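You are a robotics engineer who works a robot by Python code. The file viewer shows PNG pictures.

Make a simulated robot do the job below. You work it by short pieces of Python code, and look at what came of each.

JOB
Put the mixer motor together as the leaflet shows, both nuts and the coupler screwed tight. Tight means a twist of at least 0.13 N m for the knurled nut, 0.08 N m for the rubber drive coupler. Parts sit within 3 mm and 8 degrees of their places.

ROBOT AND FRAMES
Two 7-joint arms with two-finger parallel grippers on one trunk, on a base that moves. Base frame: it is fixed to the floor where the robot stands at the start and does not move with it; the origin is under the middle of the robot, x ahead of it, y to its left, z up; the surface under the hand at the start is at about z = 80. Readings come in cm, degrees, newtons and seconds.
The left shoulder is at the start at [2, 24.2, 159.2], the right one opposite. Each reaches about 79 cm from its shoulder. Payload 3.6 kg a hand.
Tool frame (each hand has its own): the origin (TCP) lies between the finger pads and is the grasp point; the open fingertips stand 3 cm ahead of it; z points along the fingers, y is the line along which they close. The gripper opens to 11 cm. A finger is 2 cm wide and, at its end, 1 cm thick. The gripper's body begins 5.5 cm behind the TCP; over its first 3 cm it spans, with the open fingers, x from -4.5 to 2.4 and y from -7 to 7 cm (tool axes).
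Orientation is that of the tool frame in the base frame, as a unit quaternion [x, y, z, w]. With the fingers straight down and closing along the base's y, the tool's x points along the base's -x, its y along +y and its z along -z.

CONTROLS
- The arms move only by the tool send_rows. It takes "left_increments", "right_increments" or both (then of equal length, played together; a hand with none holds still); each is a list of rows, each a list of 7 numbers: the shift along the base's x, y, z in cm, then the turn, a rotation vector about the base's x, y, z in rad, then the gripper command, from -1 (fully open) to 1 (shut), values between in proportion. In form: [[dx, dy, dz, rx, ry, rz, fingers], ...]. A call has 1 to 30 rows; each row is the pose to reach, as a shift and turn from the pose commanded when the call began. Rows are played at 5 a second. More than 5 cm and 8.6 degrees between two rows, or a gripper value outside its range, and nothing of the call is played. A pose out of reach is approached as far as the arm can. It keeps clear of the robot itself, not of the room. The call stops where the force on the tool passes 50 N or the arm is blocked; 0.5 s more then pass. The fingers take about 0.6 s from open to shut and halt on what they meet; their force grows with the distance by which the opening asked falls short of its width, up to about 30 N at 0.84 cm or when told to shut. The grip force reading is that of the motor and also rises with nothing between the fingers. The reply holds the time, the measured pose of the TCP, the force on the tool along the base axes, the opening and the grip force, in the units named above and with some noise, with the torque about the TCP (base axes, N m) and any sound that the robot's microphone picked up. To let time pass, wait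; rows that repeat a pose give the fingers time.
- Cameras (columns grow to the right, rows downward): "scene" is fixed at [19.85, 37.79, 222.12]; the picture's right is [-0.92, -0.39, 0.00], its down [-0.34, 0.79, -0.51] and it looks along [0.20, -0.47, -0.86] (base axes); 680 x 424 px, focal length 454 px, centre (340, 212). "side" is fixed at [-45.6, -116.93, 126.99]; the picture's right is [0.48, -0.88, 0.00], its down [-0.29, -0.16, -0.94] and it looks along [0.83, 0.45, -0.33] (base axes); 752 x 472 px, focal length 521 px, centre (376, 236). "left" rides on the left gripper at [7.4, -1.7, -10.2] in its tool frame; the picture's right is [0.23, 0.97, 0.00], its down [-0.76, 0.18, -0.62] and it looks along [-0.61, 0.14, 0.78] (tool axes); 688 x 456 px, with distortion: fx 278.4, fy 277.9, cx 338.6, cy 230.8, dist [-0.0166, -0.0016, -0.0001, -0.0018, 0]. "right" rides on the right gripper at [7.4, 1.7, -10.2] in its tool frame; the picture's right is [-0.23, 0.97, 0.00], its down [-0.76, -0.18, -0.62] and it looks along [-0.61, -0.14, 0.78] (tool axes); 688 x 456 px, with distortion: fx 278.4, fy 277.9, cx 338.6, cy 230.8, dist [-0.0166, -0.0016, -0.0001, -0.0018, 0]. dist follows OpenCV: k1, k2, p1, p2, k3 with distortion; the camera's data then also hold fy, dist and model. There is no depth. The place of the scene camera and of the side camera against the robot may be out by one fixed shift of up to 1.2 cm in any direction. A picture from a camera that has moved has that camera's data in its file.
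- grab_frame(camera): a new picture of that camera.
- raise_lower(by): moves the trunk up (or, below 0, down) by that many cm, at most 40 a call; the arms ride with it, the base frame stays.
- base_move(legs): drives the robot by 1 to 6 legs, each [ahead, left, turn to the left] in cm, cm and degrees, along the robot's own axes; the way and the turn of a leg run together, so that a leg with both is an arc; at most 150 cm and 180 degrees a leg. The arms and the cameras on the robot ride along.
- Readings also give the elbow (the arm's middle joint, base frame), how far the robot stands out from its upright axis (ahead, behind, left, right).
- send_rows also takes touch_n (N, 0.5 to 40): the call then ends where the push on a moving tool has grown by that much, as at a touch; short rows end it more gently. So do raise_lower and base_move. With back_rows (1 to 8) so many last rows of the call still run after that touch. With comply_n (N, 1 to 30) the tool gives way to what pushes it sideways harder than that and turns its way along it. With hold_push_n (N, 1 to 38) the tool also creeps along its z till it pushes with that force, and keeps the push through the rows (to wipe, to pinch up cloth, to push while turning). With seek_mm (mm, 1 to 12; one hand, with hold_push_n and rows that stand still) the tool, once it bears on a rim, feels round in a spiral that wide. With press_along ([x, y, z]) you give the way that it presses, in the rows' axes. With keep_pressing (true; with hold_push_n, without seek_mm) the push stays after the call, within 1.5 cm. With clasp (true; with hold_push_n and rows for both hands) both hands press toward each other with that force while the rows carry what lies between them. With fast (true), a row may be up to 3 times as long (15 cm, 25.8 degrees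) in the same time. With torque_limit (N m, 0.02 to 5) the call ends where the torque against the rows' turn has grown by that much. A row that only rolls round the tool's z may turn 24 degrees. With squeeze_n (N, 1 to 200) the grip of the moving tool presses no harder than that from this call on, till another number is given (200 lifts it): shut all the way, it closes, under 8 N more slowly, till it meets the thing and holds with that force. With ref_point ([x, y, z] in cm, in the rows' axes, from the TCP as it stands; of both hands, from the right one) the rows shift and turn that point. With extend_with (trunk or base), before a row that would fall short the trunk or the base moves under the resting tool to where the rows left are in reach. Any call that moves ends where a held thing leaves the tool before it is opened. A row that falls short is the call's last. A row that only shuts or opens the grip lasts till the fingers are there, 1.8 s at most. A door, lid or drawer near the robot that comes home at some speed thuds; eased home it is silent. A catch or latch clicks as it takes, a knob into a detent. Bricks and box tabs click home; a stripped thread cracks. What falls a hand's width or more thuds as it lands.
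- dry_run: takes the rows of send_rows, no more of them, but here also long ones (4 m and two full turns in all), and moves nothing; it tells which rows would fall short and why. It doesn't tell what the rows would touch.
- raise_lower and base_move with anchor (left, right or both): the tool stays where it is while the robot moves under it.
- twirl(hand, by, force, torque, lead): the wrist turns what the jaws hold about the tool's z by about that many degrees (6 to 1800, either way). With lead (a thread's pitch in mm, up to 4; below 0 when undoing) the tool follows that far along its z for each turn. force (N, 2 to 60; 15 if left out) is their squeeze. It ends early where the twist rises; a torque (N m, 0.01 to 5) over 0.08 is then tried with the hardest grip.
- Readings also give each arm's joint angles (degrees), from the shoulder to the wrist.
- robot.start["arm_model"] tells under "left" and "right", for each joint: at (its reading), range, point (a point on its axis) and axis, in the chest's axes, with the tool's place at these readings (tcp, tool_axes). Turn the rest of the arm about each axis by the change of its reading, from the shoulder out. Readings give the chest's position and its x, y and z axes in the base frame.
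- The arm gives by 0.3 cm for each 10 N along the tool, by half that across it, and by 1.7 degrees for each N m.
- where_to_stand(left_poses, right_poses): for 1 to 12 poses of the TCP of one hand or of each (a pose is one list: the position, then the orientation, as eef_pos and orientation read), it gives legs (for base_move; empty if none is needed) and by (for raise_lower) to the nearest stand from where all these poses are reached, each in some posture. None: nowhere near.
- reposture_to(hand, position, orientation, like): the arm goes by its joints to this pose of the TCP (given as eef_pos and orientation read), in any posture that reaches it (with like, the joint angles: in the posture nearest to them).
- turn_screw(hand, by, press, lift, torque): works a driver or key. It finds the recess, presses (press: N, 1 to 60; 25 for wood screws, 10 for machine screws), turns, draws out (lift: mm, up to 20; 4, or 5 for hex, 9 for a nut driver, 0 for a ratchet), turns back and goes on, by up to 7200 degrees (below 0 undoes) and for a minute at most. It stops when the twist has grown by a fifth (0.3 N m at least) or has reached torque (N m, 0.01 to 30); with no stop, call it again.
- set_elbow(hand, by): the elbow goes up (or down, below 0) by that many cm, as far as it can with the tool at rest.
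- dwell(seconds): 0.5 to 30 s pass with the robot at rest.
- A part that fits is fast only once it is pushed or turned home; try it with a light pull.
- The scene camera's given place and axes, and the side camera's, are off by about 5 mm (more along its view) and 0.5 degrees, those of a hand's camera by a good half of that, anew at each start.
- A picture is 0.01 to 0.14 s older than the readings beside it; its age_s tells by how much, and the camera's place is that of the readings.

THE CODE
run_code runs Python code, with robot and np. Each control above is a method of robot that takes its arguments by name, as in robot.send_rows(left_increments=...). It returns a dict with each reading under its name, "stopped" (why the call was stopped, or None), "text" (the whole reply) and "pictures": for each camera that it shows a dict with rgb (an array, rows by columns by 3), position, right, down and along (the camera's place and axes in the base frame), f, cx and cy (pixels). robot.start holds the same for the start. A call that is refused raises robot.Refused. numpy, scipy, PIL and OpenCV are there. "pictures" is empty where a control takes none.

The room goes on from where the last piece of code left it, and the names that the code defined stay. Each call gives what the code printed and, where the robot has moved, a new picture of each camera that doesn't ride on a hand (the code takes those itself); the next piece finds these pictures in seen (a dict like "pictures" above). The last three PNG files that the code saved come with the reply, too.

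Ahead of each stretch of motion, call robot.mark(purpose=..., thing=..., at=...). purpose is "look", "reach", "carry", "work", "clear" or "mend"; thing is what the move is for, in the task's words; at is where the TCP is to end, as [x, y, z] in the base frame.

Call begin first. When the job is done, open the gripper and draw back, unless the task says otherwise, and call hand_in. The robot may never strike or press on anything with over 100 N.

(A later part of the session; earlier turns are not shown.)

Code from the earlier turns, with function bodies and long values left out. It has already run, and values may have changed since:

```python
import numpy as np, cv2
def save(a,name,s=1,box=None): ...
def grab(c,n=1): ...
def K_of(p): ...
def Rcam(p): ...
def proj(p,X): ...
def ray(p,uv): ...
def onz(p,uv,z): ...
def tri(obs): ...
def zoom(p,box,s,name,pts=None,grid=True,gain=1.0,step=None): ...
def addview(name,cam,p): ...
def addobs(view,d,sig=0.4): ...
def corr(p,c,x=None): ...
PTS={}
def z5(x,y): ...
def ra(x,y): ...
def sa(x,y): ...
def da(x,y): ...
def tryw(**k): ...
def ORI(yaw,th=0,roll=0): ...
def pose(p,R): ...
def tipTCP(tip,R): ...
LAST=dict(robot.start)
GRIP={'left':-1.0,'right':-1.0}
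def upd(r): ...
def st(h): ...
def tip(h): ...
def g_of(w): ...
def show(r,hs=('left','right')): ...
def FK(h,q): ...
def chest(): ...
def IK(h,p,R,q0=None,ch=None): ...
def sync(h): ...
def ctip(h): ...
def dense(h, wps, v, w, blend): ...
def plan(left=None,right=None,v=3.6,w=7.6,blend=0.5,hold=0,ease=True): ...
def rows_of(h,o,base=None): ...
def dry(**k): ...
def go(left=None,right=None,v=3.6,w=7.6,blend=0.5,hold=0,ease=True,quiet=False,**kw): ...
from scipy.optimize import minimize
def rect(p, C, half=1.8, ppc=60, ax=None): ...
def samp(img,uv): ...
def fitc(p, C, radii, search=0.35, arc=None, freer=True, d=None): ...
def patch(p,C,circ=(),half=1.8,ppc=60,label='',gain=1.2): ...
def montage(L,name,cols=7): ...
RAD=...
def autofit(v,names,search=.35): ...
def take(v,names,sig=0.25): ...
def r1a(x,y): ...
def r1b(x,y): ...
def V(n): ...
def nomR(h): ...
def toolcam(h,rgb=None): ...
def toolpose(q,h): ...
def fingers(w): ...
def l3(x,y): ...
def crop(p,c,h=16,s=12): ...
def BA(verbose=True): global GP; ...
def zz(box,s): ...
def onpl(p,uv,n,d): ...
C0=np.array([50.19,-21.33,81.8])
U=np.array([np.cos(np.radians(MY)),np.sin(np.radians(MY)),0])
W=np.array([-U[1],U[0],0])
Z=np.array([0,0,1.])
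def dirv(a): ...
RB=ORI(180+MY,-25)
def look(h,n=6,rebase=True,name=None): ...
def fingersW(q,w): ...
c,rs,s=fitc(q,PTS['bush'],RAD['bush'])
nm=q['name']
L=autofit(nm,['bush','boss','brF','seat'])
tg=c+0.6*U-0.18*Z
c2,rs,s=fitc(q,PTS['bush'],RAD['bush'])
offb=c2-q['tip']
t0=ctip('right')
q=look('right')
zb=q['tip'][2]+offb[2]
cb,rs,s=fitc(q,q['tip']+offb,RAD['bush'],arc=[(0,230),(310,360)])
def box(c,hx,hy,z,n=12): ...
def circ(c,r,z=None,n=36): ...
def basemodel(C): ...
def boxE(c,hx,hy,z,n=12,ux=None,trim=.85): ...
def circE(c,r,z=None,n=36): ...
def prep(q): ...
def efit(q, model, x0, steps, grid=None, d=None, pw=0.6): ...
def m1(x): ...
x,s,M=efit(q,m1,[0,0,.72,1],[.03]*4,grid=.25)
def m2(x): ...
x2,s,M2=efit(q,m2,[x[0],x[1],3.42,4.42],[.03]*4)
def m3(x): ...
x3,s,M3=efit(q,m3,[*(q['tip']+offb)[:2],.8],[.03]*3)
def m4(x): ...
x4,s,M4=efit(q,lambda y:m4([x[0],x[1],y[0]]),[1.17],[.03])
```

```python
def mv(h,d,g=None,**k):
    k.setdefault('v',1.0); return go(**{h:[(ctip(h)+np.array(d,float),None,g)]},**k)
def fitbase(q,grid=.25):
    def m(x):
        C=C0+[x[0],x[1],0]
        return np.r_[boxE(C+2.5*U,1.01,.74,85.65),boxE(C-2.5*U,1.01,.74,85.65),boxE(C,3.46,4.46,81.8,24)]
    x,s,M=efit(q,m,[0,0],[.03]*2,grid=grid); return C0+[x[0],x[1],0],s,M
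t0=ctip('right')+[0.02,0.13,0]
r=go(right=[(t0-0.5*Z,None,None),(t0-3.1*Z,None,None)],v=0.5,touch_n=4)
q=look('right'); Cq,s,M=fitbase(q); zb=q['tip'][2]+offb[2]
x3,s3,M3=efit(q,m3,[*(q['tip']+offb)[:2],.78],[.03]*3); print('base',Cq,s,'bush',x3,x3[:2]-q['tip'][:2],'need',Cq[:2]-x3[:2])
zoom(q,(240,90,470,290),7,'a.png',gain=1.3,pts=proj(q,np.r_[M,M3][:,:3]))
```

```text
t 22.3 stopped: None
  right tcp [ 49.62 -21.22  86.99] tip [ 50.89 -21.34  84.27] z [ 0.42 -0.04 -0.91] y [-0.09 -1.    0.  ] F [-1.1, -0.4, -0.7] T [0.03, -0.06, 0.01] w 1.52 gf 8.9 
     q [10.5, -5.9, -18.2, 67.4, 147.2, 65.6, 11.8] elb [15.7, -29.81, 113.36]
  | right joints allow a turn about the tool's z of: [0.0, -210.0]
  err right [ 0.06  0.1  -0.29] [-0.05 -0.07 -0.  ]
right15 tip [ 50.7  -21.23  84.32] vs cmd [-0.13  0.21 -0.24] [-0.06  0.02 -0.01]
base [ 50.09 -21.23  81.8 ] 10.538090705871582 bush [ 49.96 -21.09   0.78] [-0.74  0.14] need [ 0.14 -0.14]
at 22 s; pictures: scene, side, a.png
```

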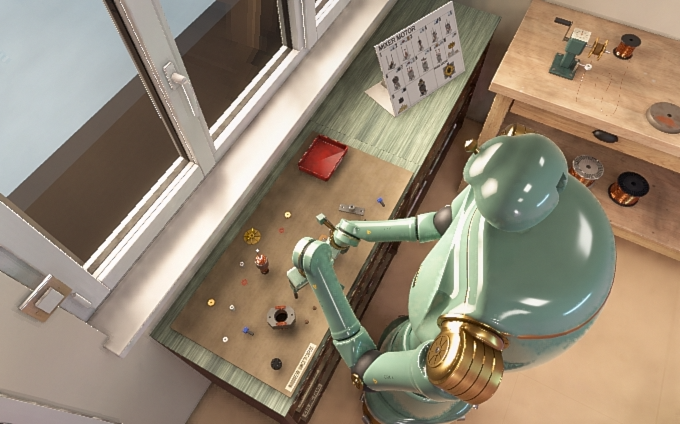

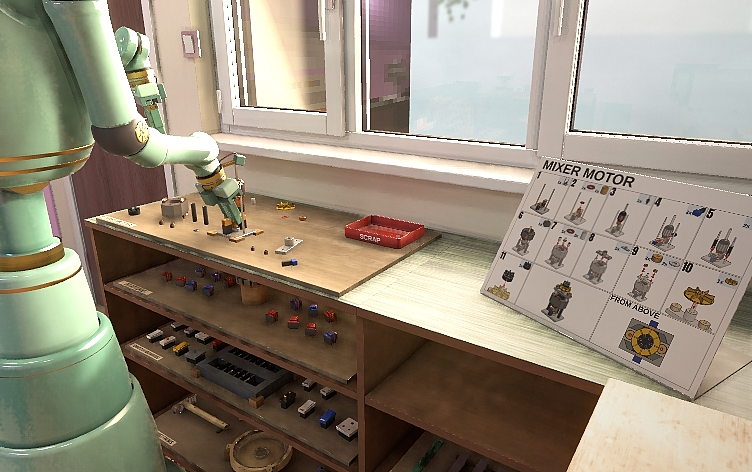

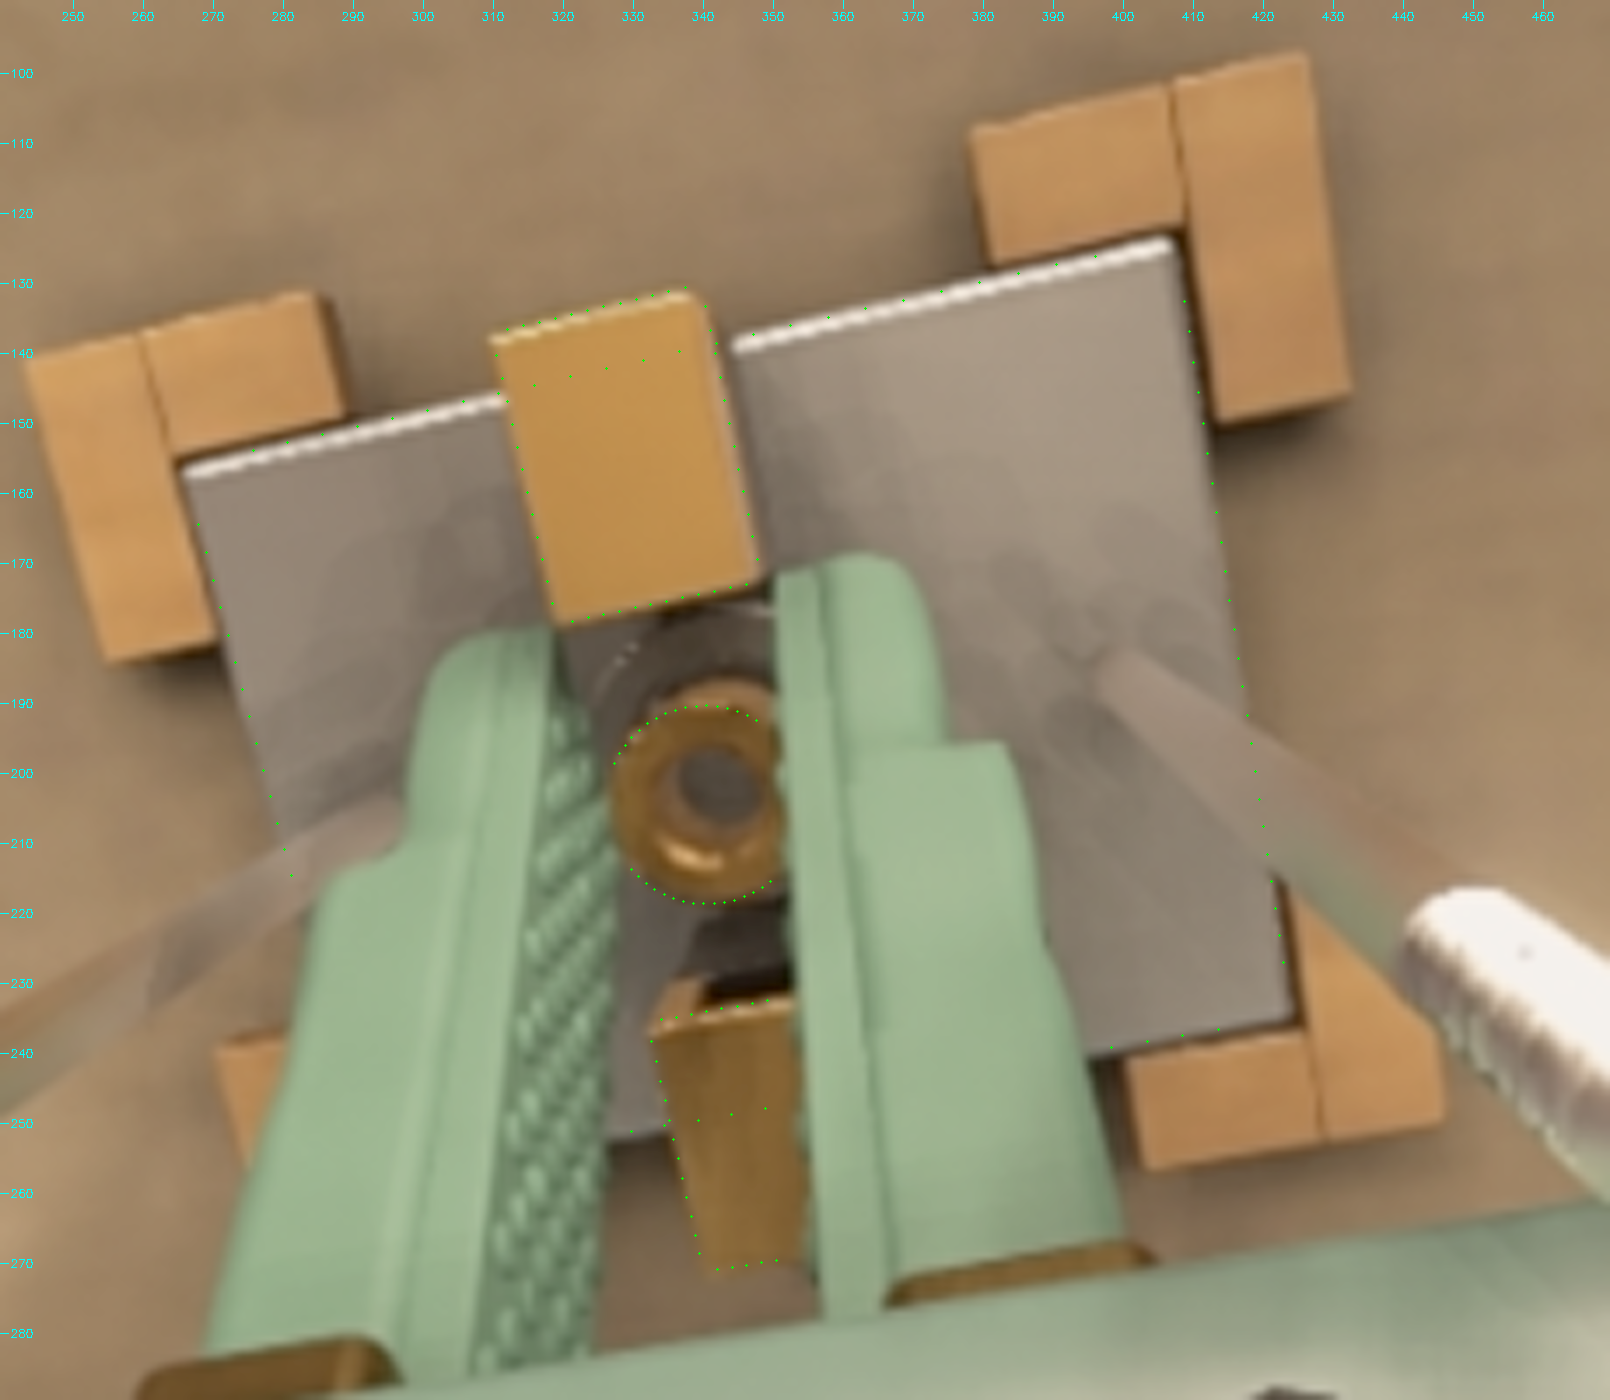

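```python
t0=ctip('right')+[0.14,-0.09,0]
r=go(right=[(t0,None,None)],v=0.3,hold=1,quiet=True)
def chk():
    global q,Cq,zb
    q=look('right'); Cq,s,M=fitbase(q); zb=q['tip'][2]+offb[2]
    b=q['tip']+np.array([-0.745,0.08,0]); print('base',Cq,'need',(Cq-b)[:2],'F',LAST['right_contact_force']); return Cq-b
d=chk()
if np.linalg.norm(d[:2])<0.1:
    t0=ctip('right')+[d[0]*.7,d[1]*.7,0]
    r=go(right=[(t0-0.15*Z,None,None),(t0-1.25*Z,None,None)],v=0.12,touch_n=3)
    chk()
zoom(q,(240,90,470,290),7,'a.png',gain=1.3)
```

```text
right16 tip [ 50.93 -21.26  84.3 ] vs cmd [ 0.1   0.06 -0.02] [ 0.03 -0.04 -0.08]
base [ 50.13 -21.17  81.8 ] need [-0.06  0.01] F [0.2, 0.8, -0.3]
t 24.5 stopped: stopped in row 5 (right hand): the force on the tool changed by as much as was asked; the commanded pose now lies on the row's line, as far along as the tool got
  right tcp [ 49.6  -21.29  86.8 ] tip [ 50.87 -21.41  84.08] z [ 0.42 -0.04 -0.91] y [-0.09 -1.    0.  ] F [-0.1, 0.3, 1.7] T [0.02, 0.0, -0.01] w 1.52 gf 8.4 
     q [10.9, -5.9, -17.9, 66.4, 147.6, 64.9, 11.9] elb [15.7, -29.77, 112.95]
  | right joints allow a turn about the tool's z of: [0.0, -210.0]
  | stopped in row 5 (right hand): the force on the tool changed by as much as was asked; the commanded pose now lies on the row's line, as far along as the tool got
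  err right [0. 0. 0.] [0. 0. 0.]
right17 tip [ 50.74 -21.48  84.15] vs cmd [-0.12 -0.08  0.07] [-0.02  0.02  0.08]
base [ 49.99 -21.37  81.8 ] need [-0.01  0.04] F [-0.1, 0.3, 1.7]
at 25 s; pictures: scene, side, a.png
```

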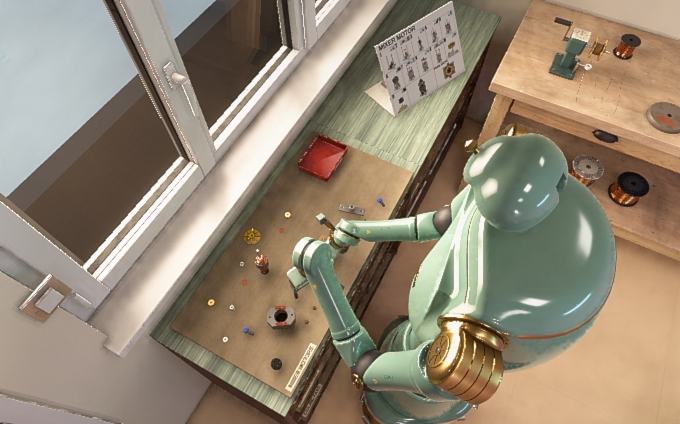

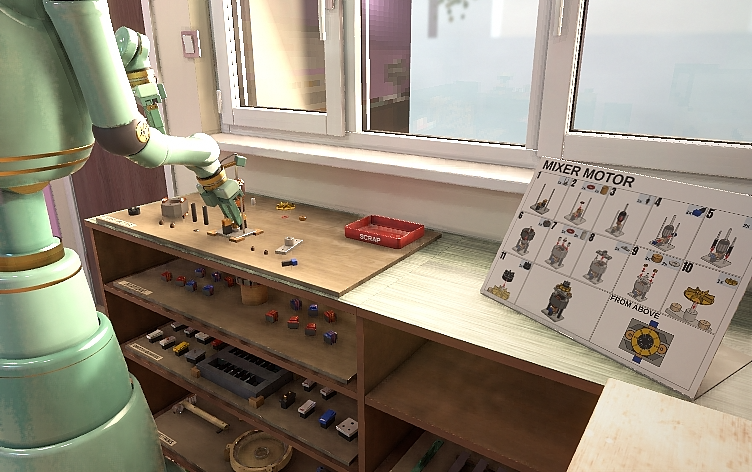

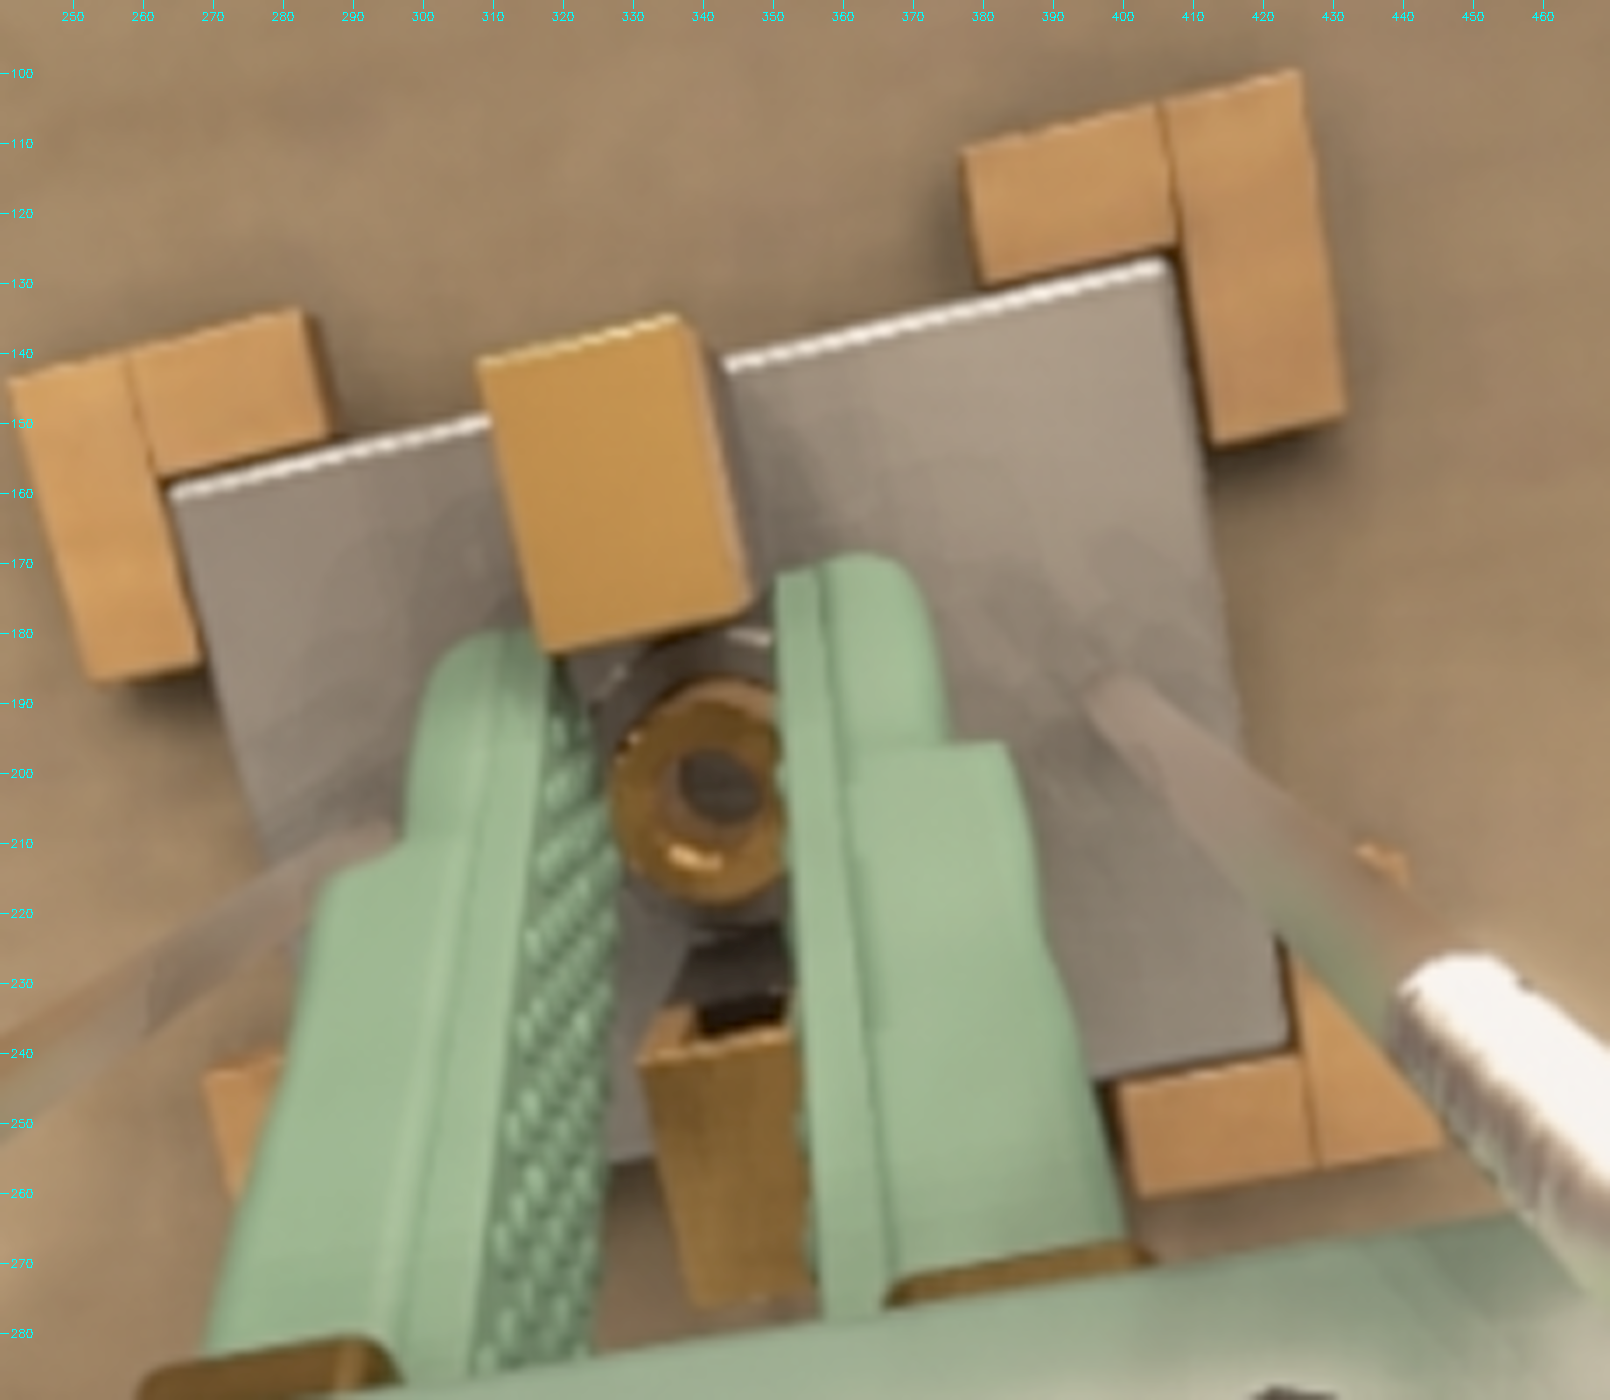

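```python
q=look('right',24,rebase=False); Cq,s,M=fitbase(q)
q12=V('right12'); C12,s12,_=fitbase(q12); print(C12,s12)
A=[patch(q12,C12+0.85*Z,[(C12+0.85*Z,[.82,1.25])],half=2,ppc=190,gain=1.6),patch(q,Cq+0.85*Z,[(Cq+0.85*Z,[.82,1.25])],half=2,ppc=190,gain=1.6)]
b=q['tip']+np.array([-0.745,0.08,0.1])
A.append(patch(q,b,[(b,[.41,.8])],half=2,ppc=190,gain=1.6)); b2=b-1.6*Z
A.append(patch(q,b2,[(b2,[.41,.8])],half=2,ppc=190,gain=1.6))
montage(A,'a.png',2); print(Cq,b)
```

```text
right18 tip [ 50.74 -21.48  84.15] vs cmd [0. 0. 0.] [-0.01  0.01  0.05]
[ 50.21 -21.14  81.8 ] 6.956194877624512
[ 49.99 -21.37  81.8 ] [ 50.   -21.4   84.25]
at 25 s; pictures: a.png
```

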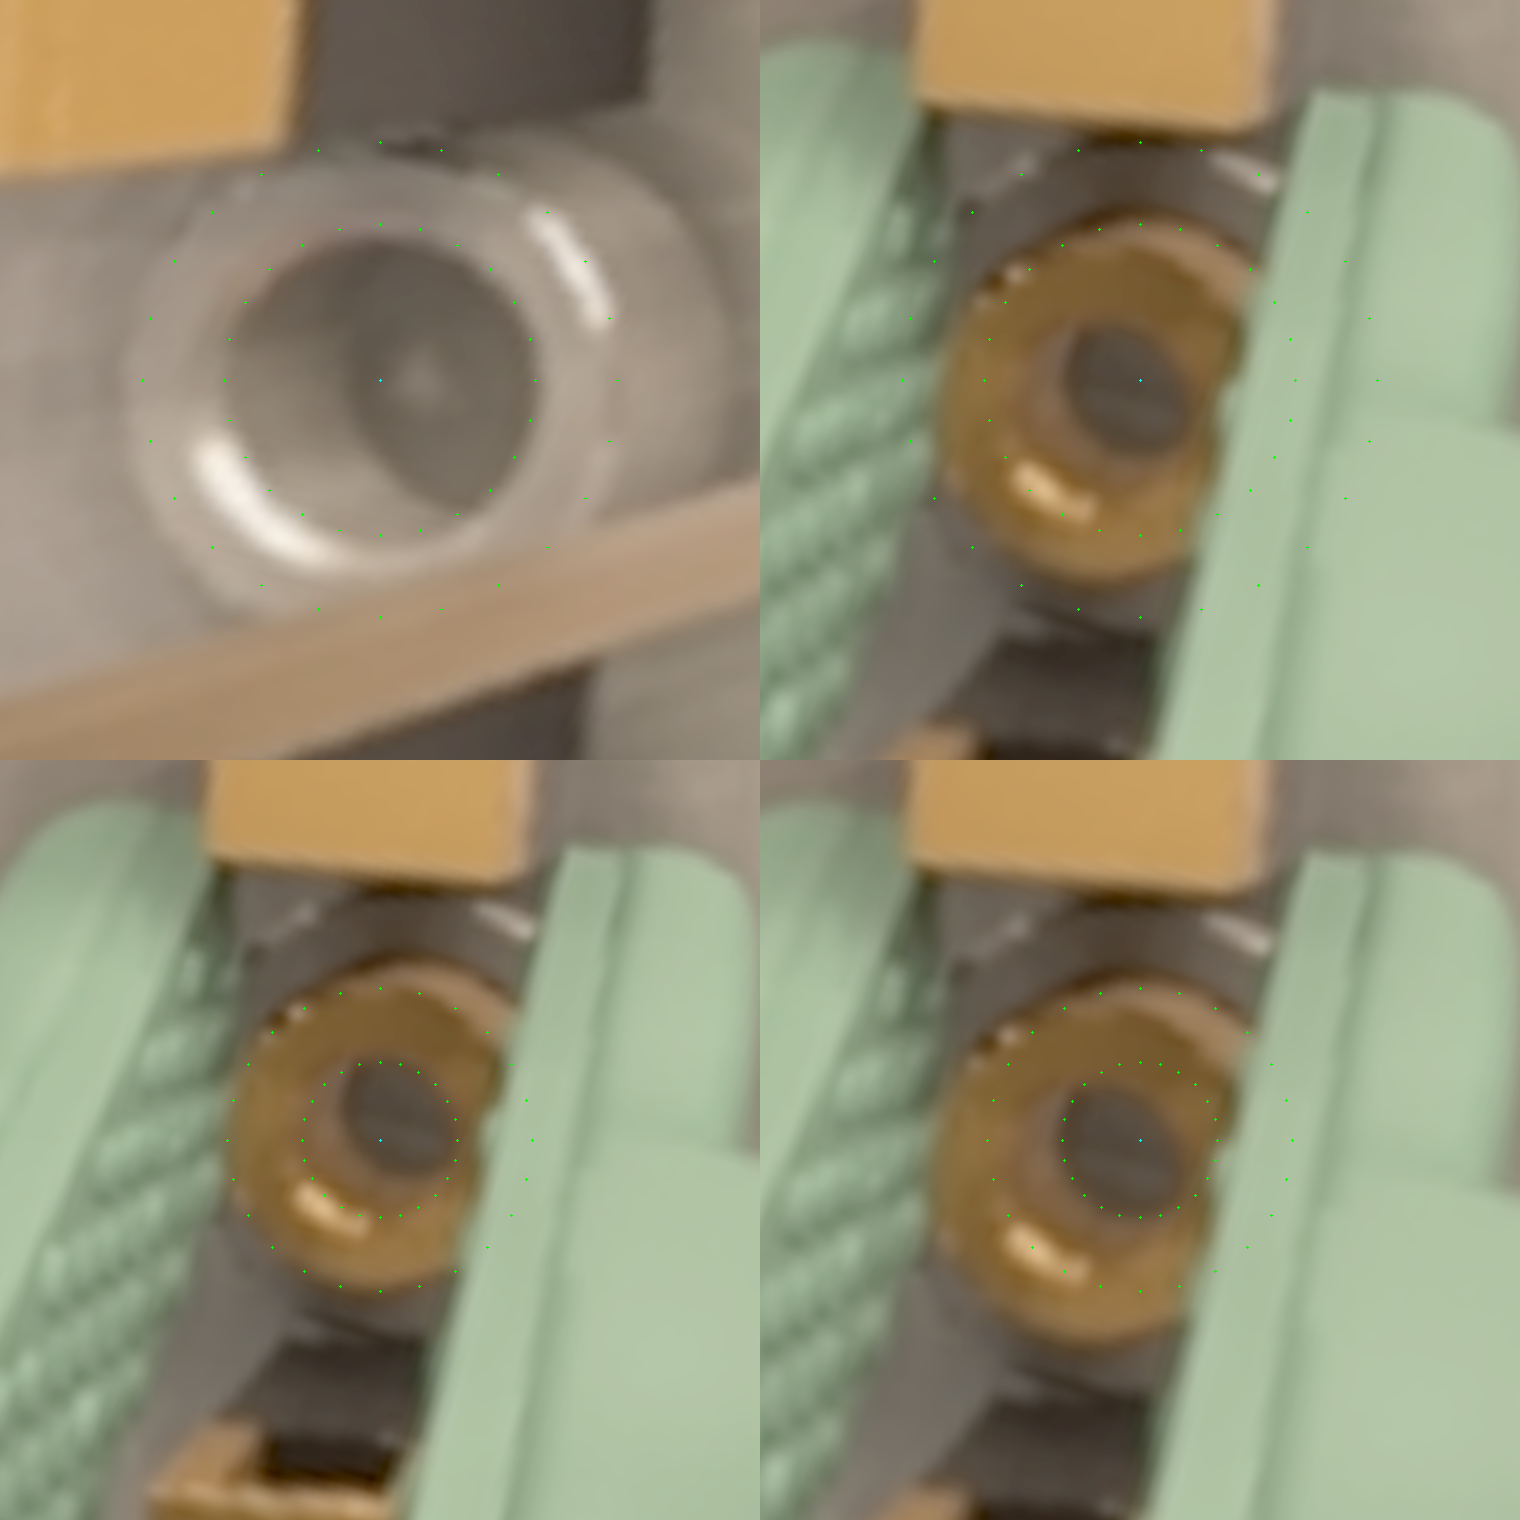

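```python
t0=ctip('right')+[-0.07,0,0]
r=go(right=[(t0+0.03*Z,None,None),(t0-1.05*Z,None,None)],v=0.1,touch_n=5,blend=0.3)
chk()
zoom(q,(280,140,400,260),10,'a.png',gain=1.4)
```

```text
t 26.4 stopped: stopped in row 7 (right hand): the force on the tool changed by as much as was asked; the commanded pose now lies on the row's line, as far along as the tool got
  right tcp [ 49.52 -21.43  86.79] tip [ 50.79 -21.54  84.08] z [ 0.42 -0.04 -0.9 ] y [-0.09 -1.   -0.  ] F [0.1, 0.4, -0.4] T [0.02, 0.0, 0.01] w 1.52 gf 8.3 
     q [11.0, -4.7, -19.6, 66.6, 148.7, 64.7, 13.2] elb [15.64, -30.28, 112.94]
  | right joints allow a turn about the tool's z of: [0.0, -210.0]
  | stopped in row 7 (right hand): the force on the tool changed by as much as was asked; the commanded pose now lies on the row's line, as far along as the tool got
  err right [0. 0. 0.] [0. 0. 0.]
right19 tip [ 50.66 -21.44  84.05] vs cmd [-0.13  0.1  -0.02] [ 0.05 -0.05 -0.02]
base [ 49.99 -21.33  81.8 ] need [0.07 0.03] F [0.1, 0.4, -0.4]
at 26 s; pictures: scene, side, a.png
```

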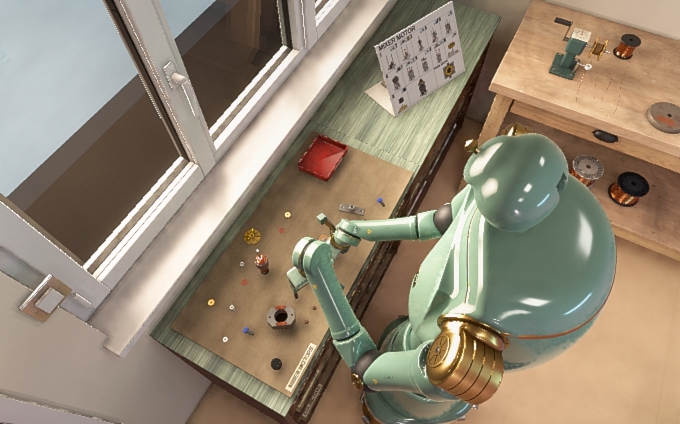

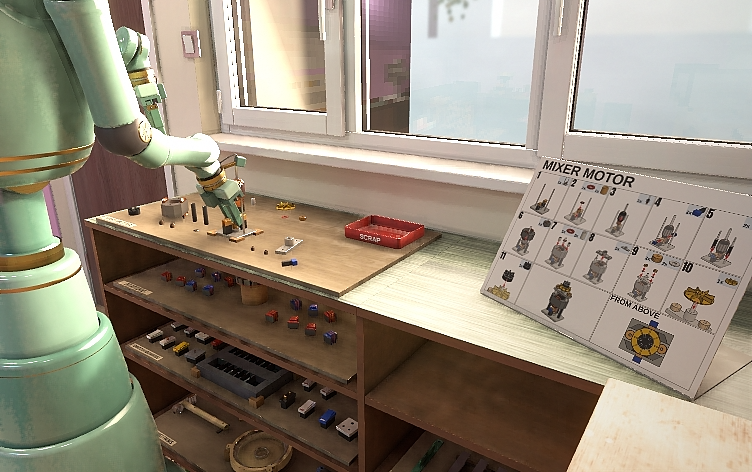

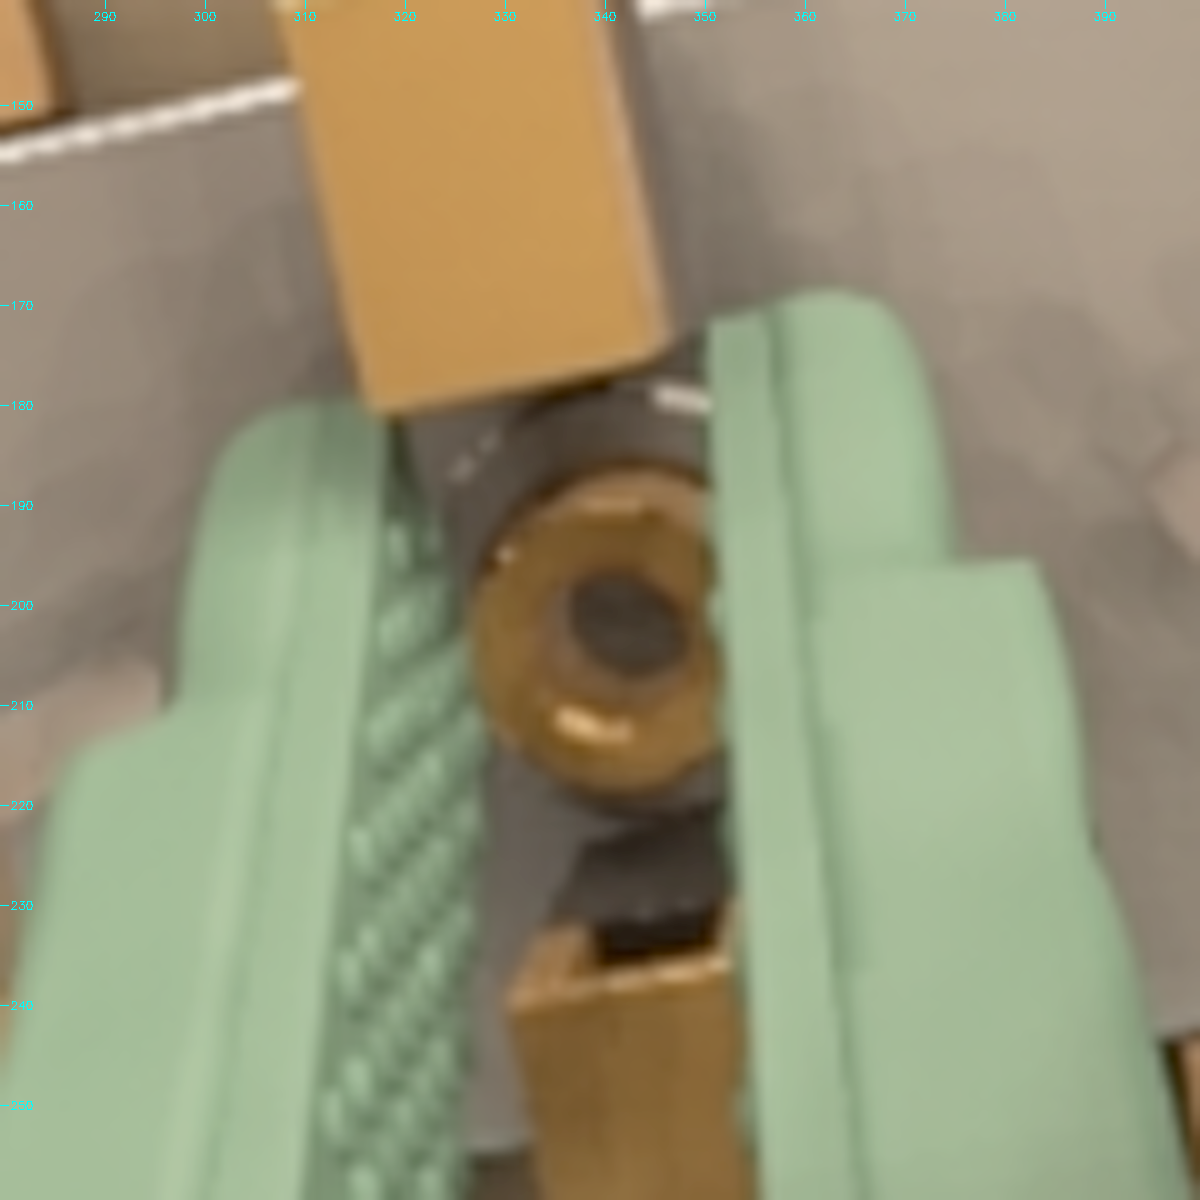

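```python
robot.mark(purpose="work",thing="bronze bush",at=list(tipTCP(C0+1.6*Z-offb,RB)))
t0=ctip('right')+[0.035,0,0]
r=go(right=[(t0-0.4*Z,None,None)],v=0.1,hold=3,squeeze_n=12)
chk()
zoom(q,(280,140,400,260),10,'a.png',gain=1.4)
```

```text
t 28.4 stopped: None
  right tcp [ 49.62 -21.36  86.28] tip [ 50.88 -21.47  83.56] z [ 0.42 -0.04 -0.91] y [-0.09 -1.   -0.  ] F [-0.3, 0.6, 0.4] T [0.0, 0.04, -0.02] w 1.52 gf 11.2 
     q [11.6, -5.0, -19.4, 64.9, 148.7, 64.2, 13.4] elb [16.07, -30.32, 113.22]
  | right joints allow a turn about the tool's z of: [0.0, -210.0]
  err right [ 0.19 -0.03 -0.09] [-0.03  0.38  0.12]
right20 tip [ 50.9  -21.54  83.68] vs cmd [ 0.2  -0.09  0.02] [-0.12  0.52  0.02]
base [ 50.18 -21.43  81.8 ] need [0.03 0.03] F [-0.3, 0.6, 0.4]
at 28 s; pictures: scene, side, a.png
```

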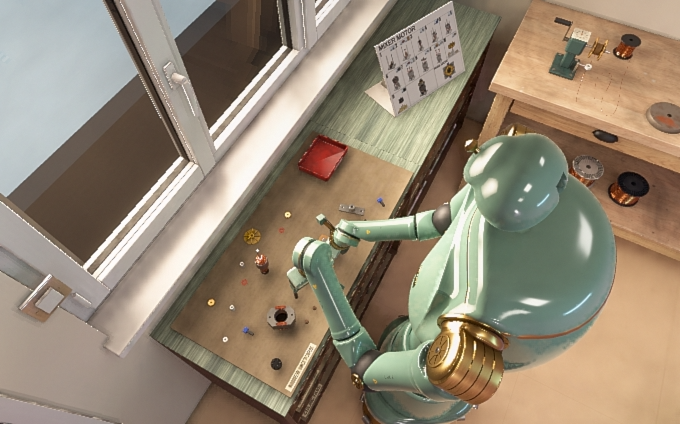

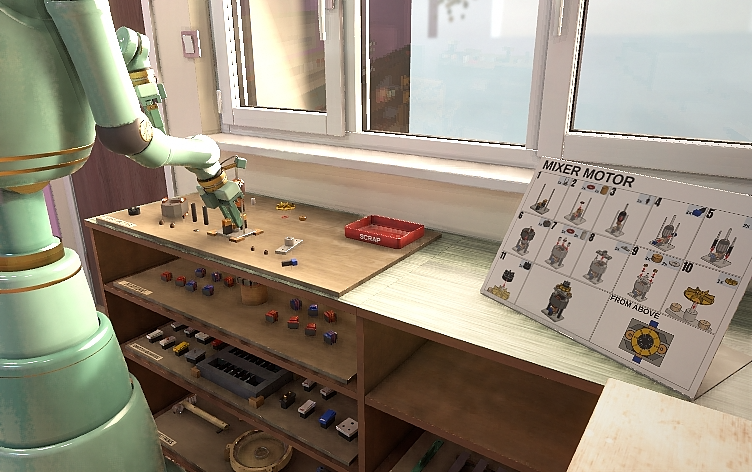

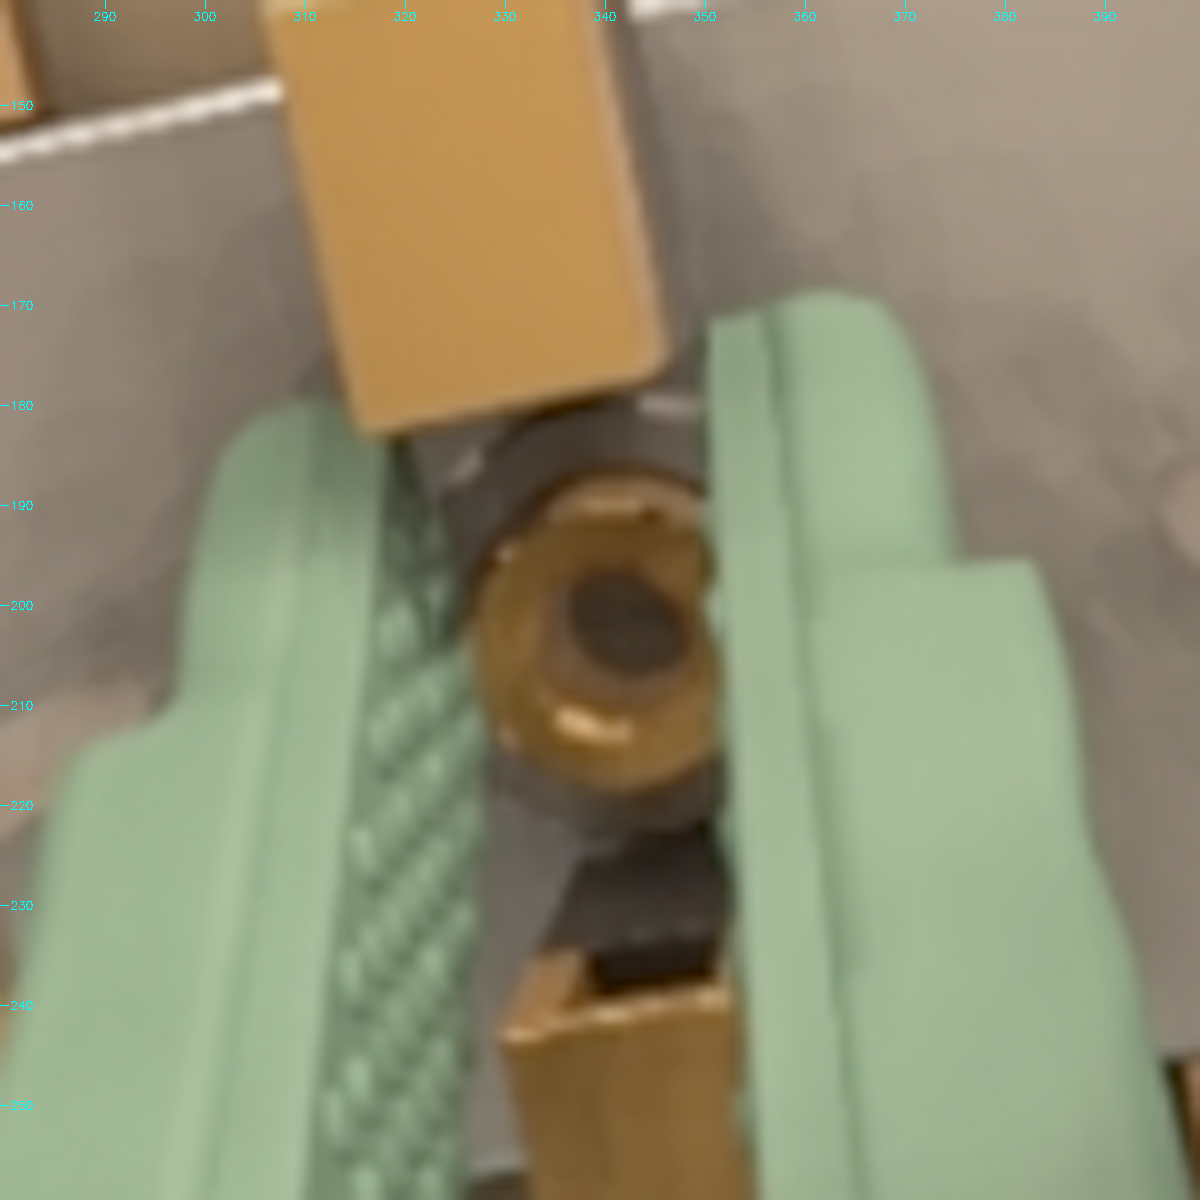

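```python
r=mv('right',[0.0,0.0,-0.9],v=0.12,touch_n=7)
chk()
zoom(q,(280,140,400,260),10,'a.png',gain=1.4)
```

```text
t 30.5 stopped: stopped in row 8 (right hand): the force on the tool changed by as much as was asked; the commanded pose now lies on the row's line, as far along as the tool got
  right tcp [ 49.67 -21.29  86.09] tip [ 50.92 -21.41  83.37] z [ 0.42 -0.04 -0.91] y [-0.09 -1.    0.  ] F [-0.7, -0.2, 1.5] T [-0.04, -0.01, 0.01] w 1.52 gf 11.1 
     q [11.9, -5.2, -19.2, 63.9, 148.8, 63.3, 13.7] elb [16.21, -29.86, 112.88]
  | right joints allow a turn about the tool's z of: [0.0, -210.0]
  | stopped in row 8 (right hand): the force on the tool changed by as much as was asked; the commanded pose now lies on the row's line, as far along as the tool got
  err right [0. 0. 0.] [0. 0. 0.]
right21 tip [ 50.84 -21.41  83.5 ] vs cmd [-0.08 -0.01  0.13] [ 0.04 -0.05  0.09]
base [ 50.09 -21.31  81.8 ] need [0.   0.03] F [-0.7, -0.2, 1.5]
at 30 s; pictures: scene, side, a.png
```

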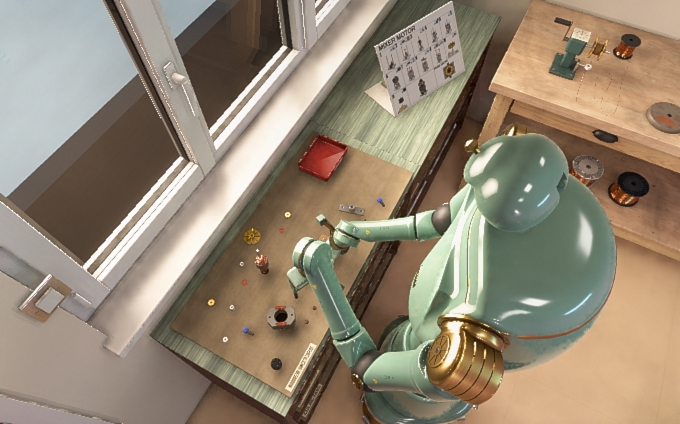

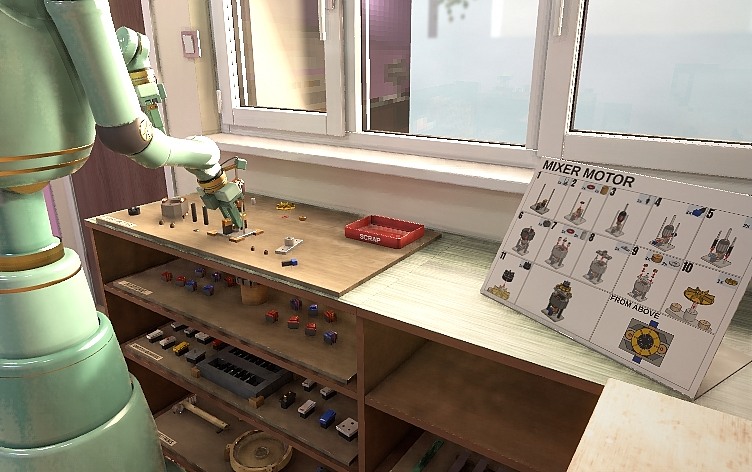

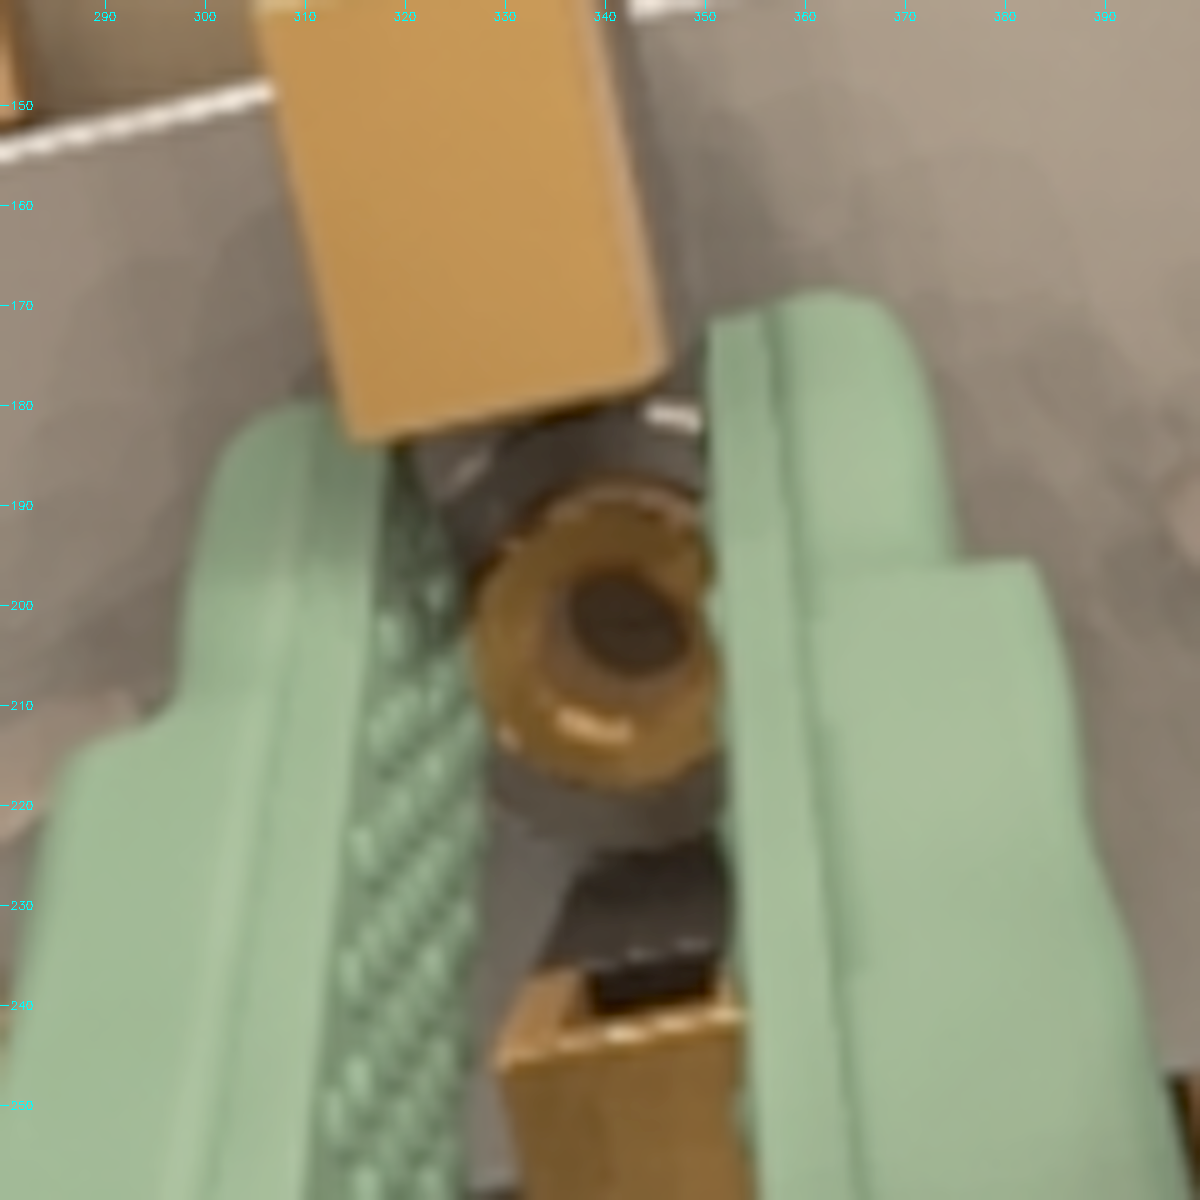

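```python
r=mv('right',[0.0,0.0,-0.45],v=0.15,hold=3,squeeze_n=20)
chk()
zoom(q,(280,140,400,260),10,'a.png',gain=1.4)
```

```text
t 32.4 stopped: None
  right tcp [ 49.66 -21.29  86.08] tip [ 50.92 -21.41  83.36] z [ 0.42 -0.04 -0.91] y [-0.09 -1.    0.  ] F [-2.0, 1.1, 13.2] T [0.02, 0.07, 0.02] w 1.51 gf 17.9 
     q [11.9, -5.2, -19.0, 63.7, 148.8, 62.8, 13.8] elb [16.21, -29.86, 112.88]
  | right joints allow a turn about the tool's z of: [0.0, -210.0]
  err right [0.08 0.01 0.31] [-0.02 -0.23 -0.03]
right22 tip [ 50.94 -21.44  83.44] vs cmd [ 0.1  -0.03  0.4 ] [ 0.06 -0.33 -0.04]
base [ 50.2  -21.34  81.8 ] need [0.   0.02] F [-2.0, 1.1, 13.2]
at 32 s; pictures: scene, side, a.png
```

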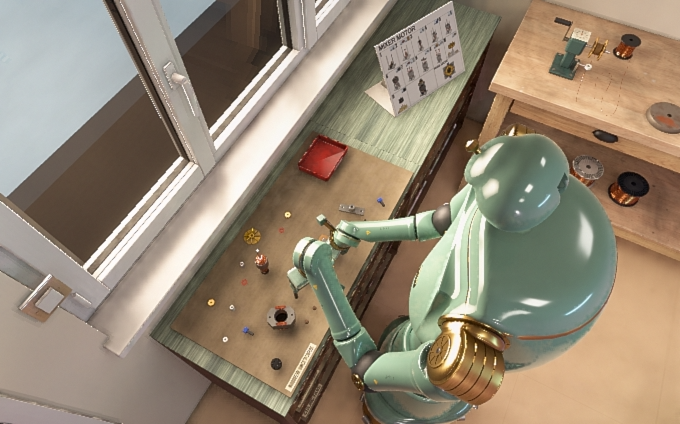

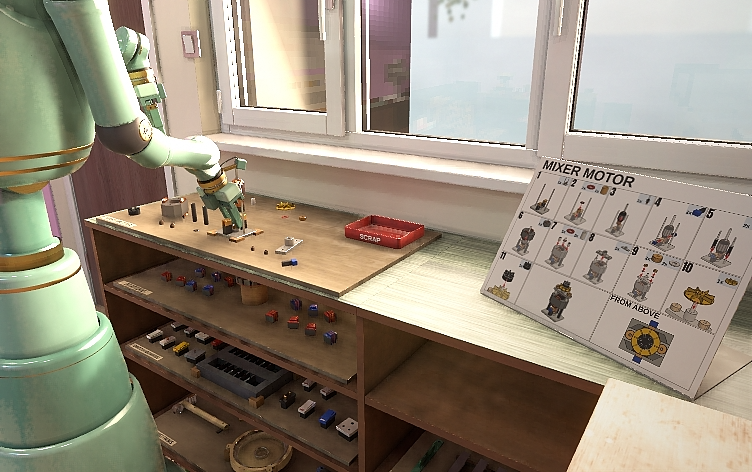

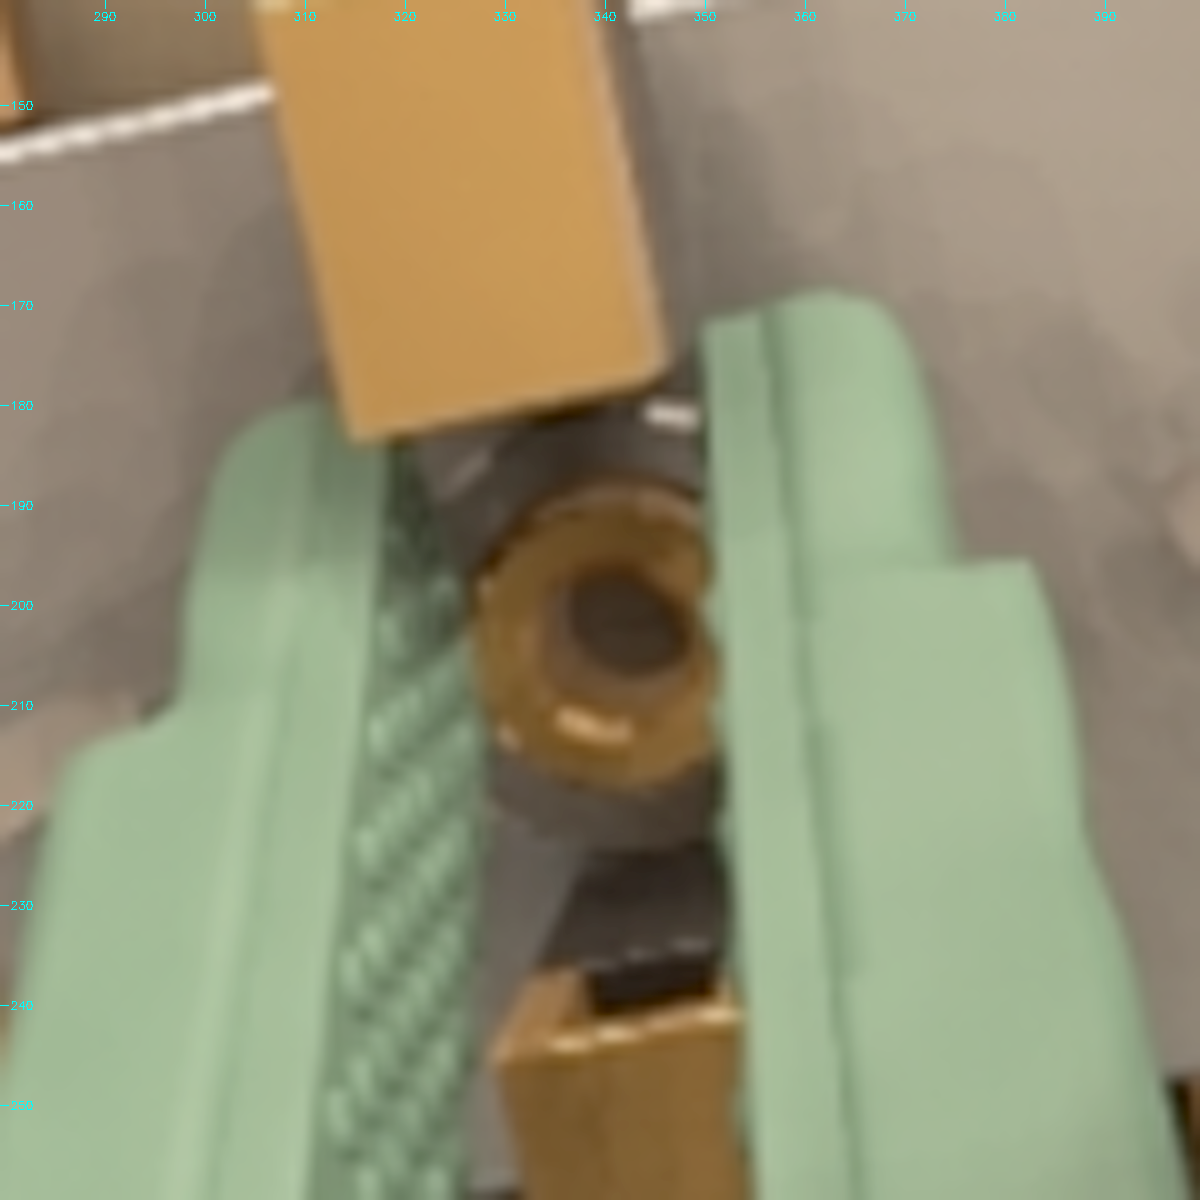

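```python
r=mv('right',[0.0,0.0,0.58],v=0.25,hold=3)
chk()
zoom(q,(280,140,400,260),10,'a.png',gain=1.4)
```

```text
t 34.1 stopped: None
  right tcp [ 49.68 -21.31  86.12] tip [ 50.93 -21.41  83.39] z [ 0.42 -0.03 -0.91] y [-0.09 -1.   -0.  ] F [-1.1, 2.5, -1.1] T [0.11, 0.06, 0.03] w 1.51 gf 17.9 
     q [11.8, -5.2, -19.0, 64.1, 149.1, 63.5, 13.3] elb [16.01, -29.94, 113.13]
  | right joints allow a turn about the tool's z of: [0.0, -210.0]
  err right [-0.    0.02 -0.62] [0.29 0.21 0.17]
right23 tip [ 50.88 -21.46  83.5 ] vs cmd [-0.06 -0.01 -0.52] [0.18 0.11 0.03]
base [ 50.13 -21.35  81.8 ] need [0.   0.03] F [-1.1, 2.5, -1.1]
at 34 s; pictures: scene, side, a.png
```

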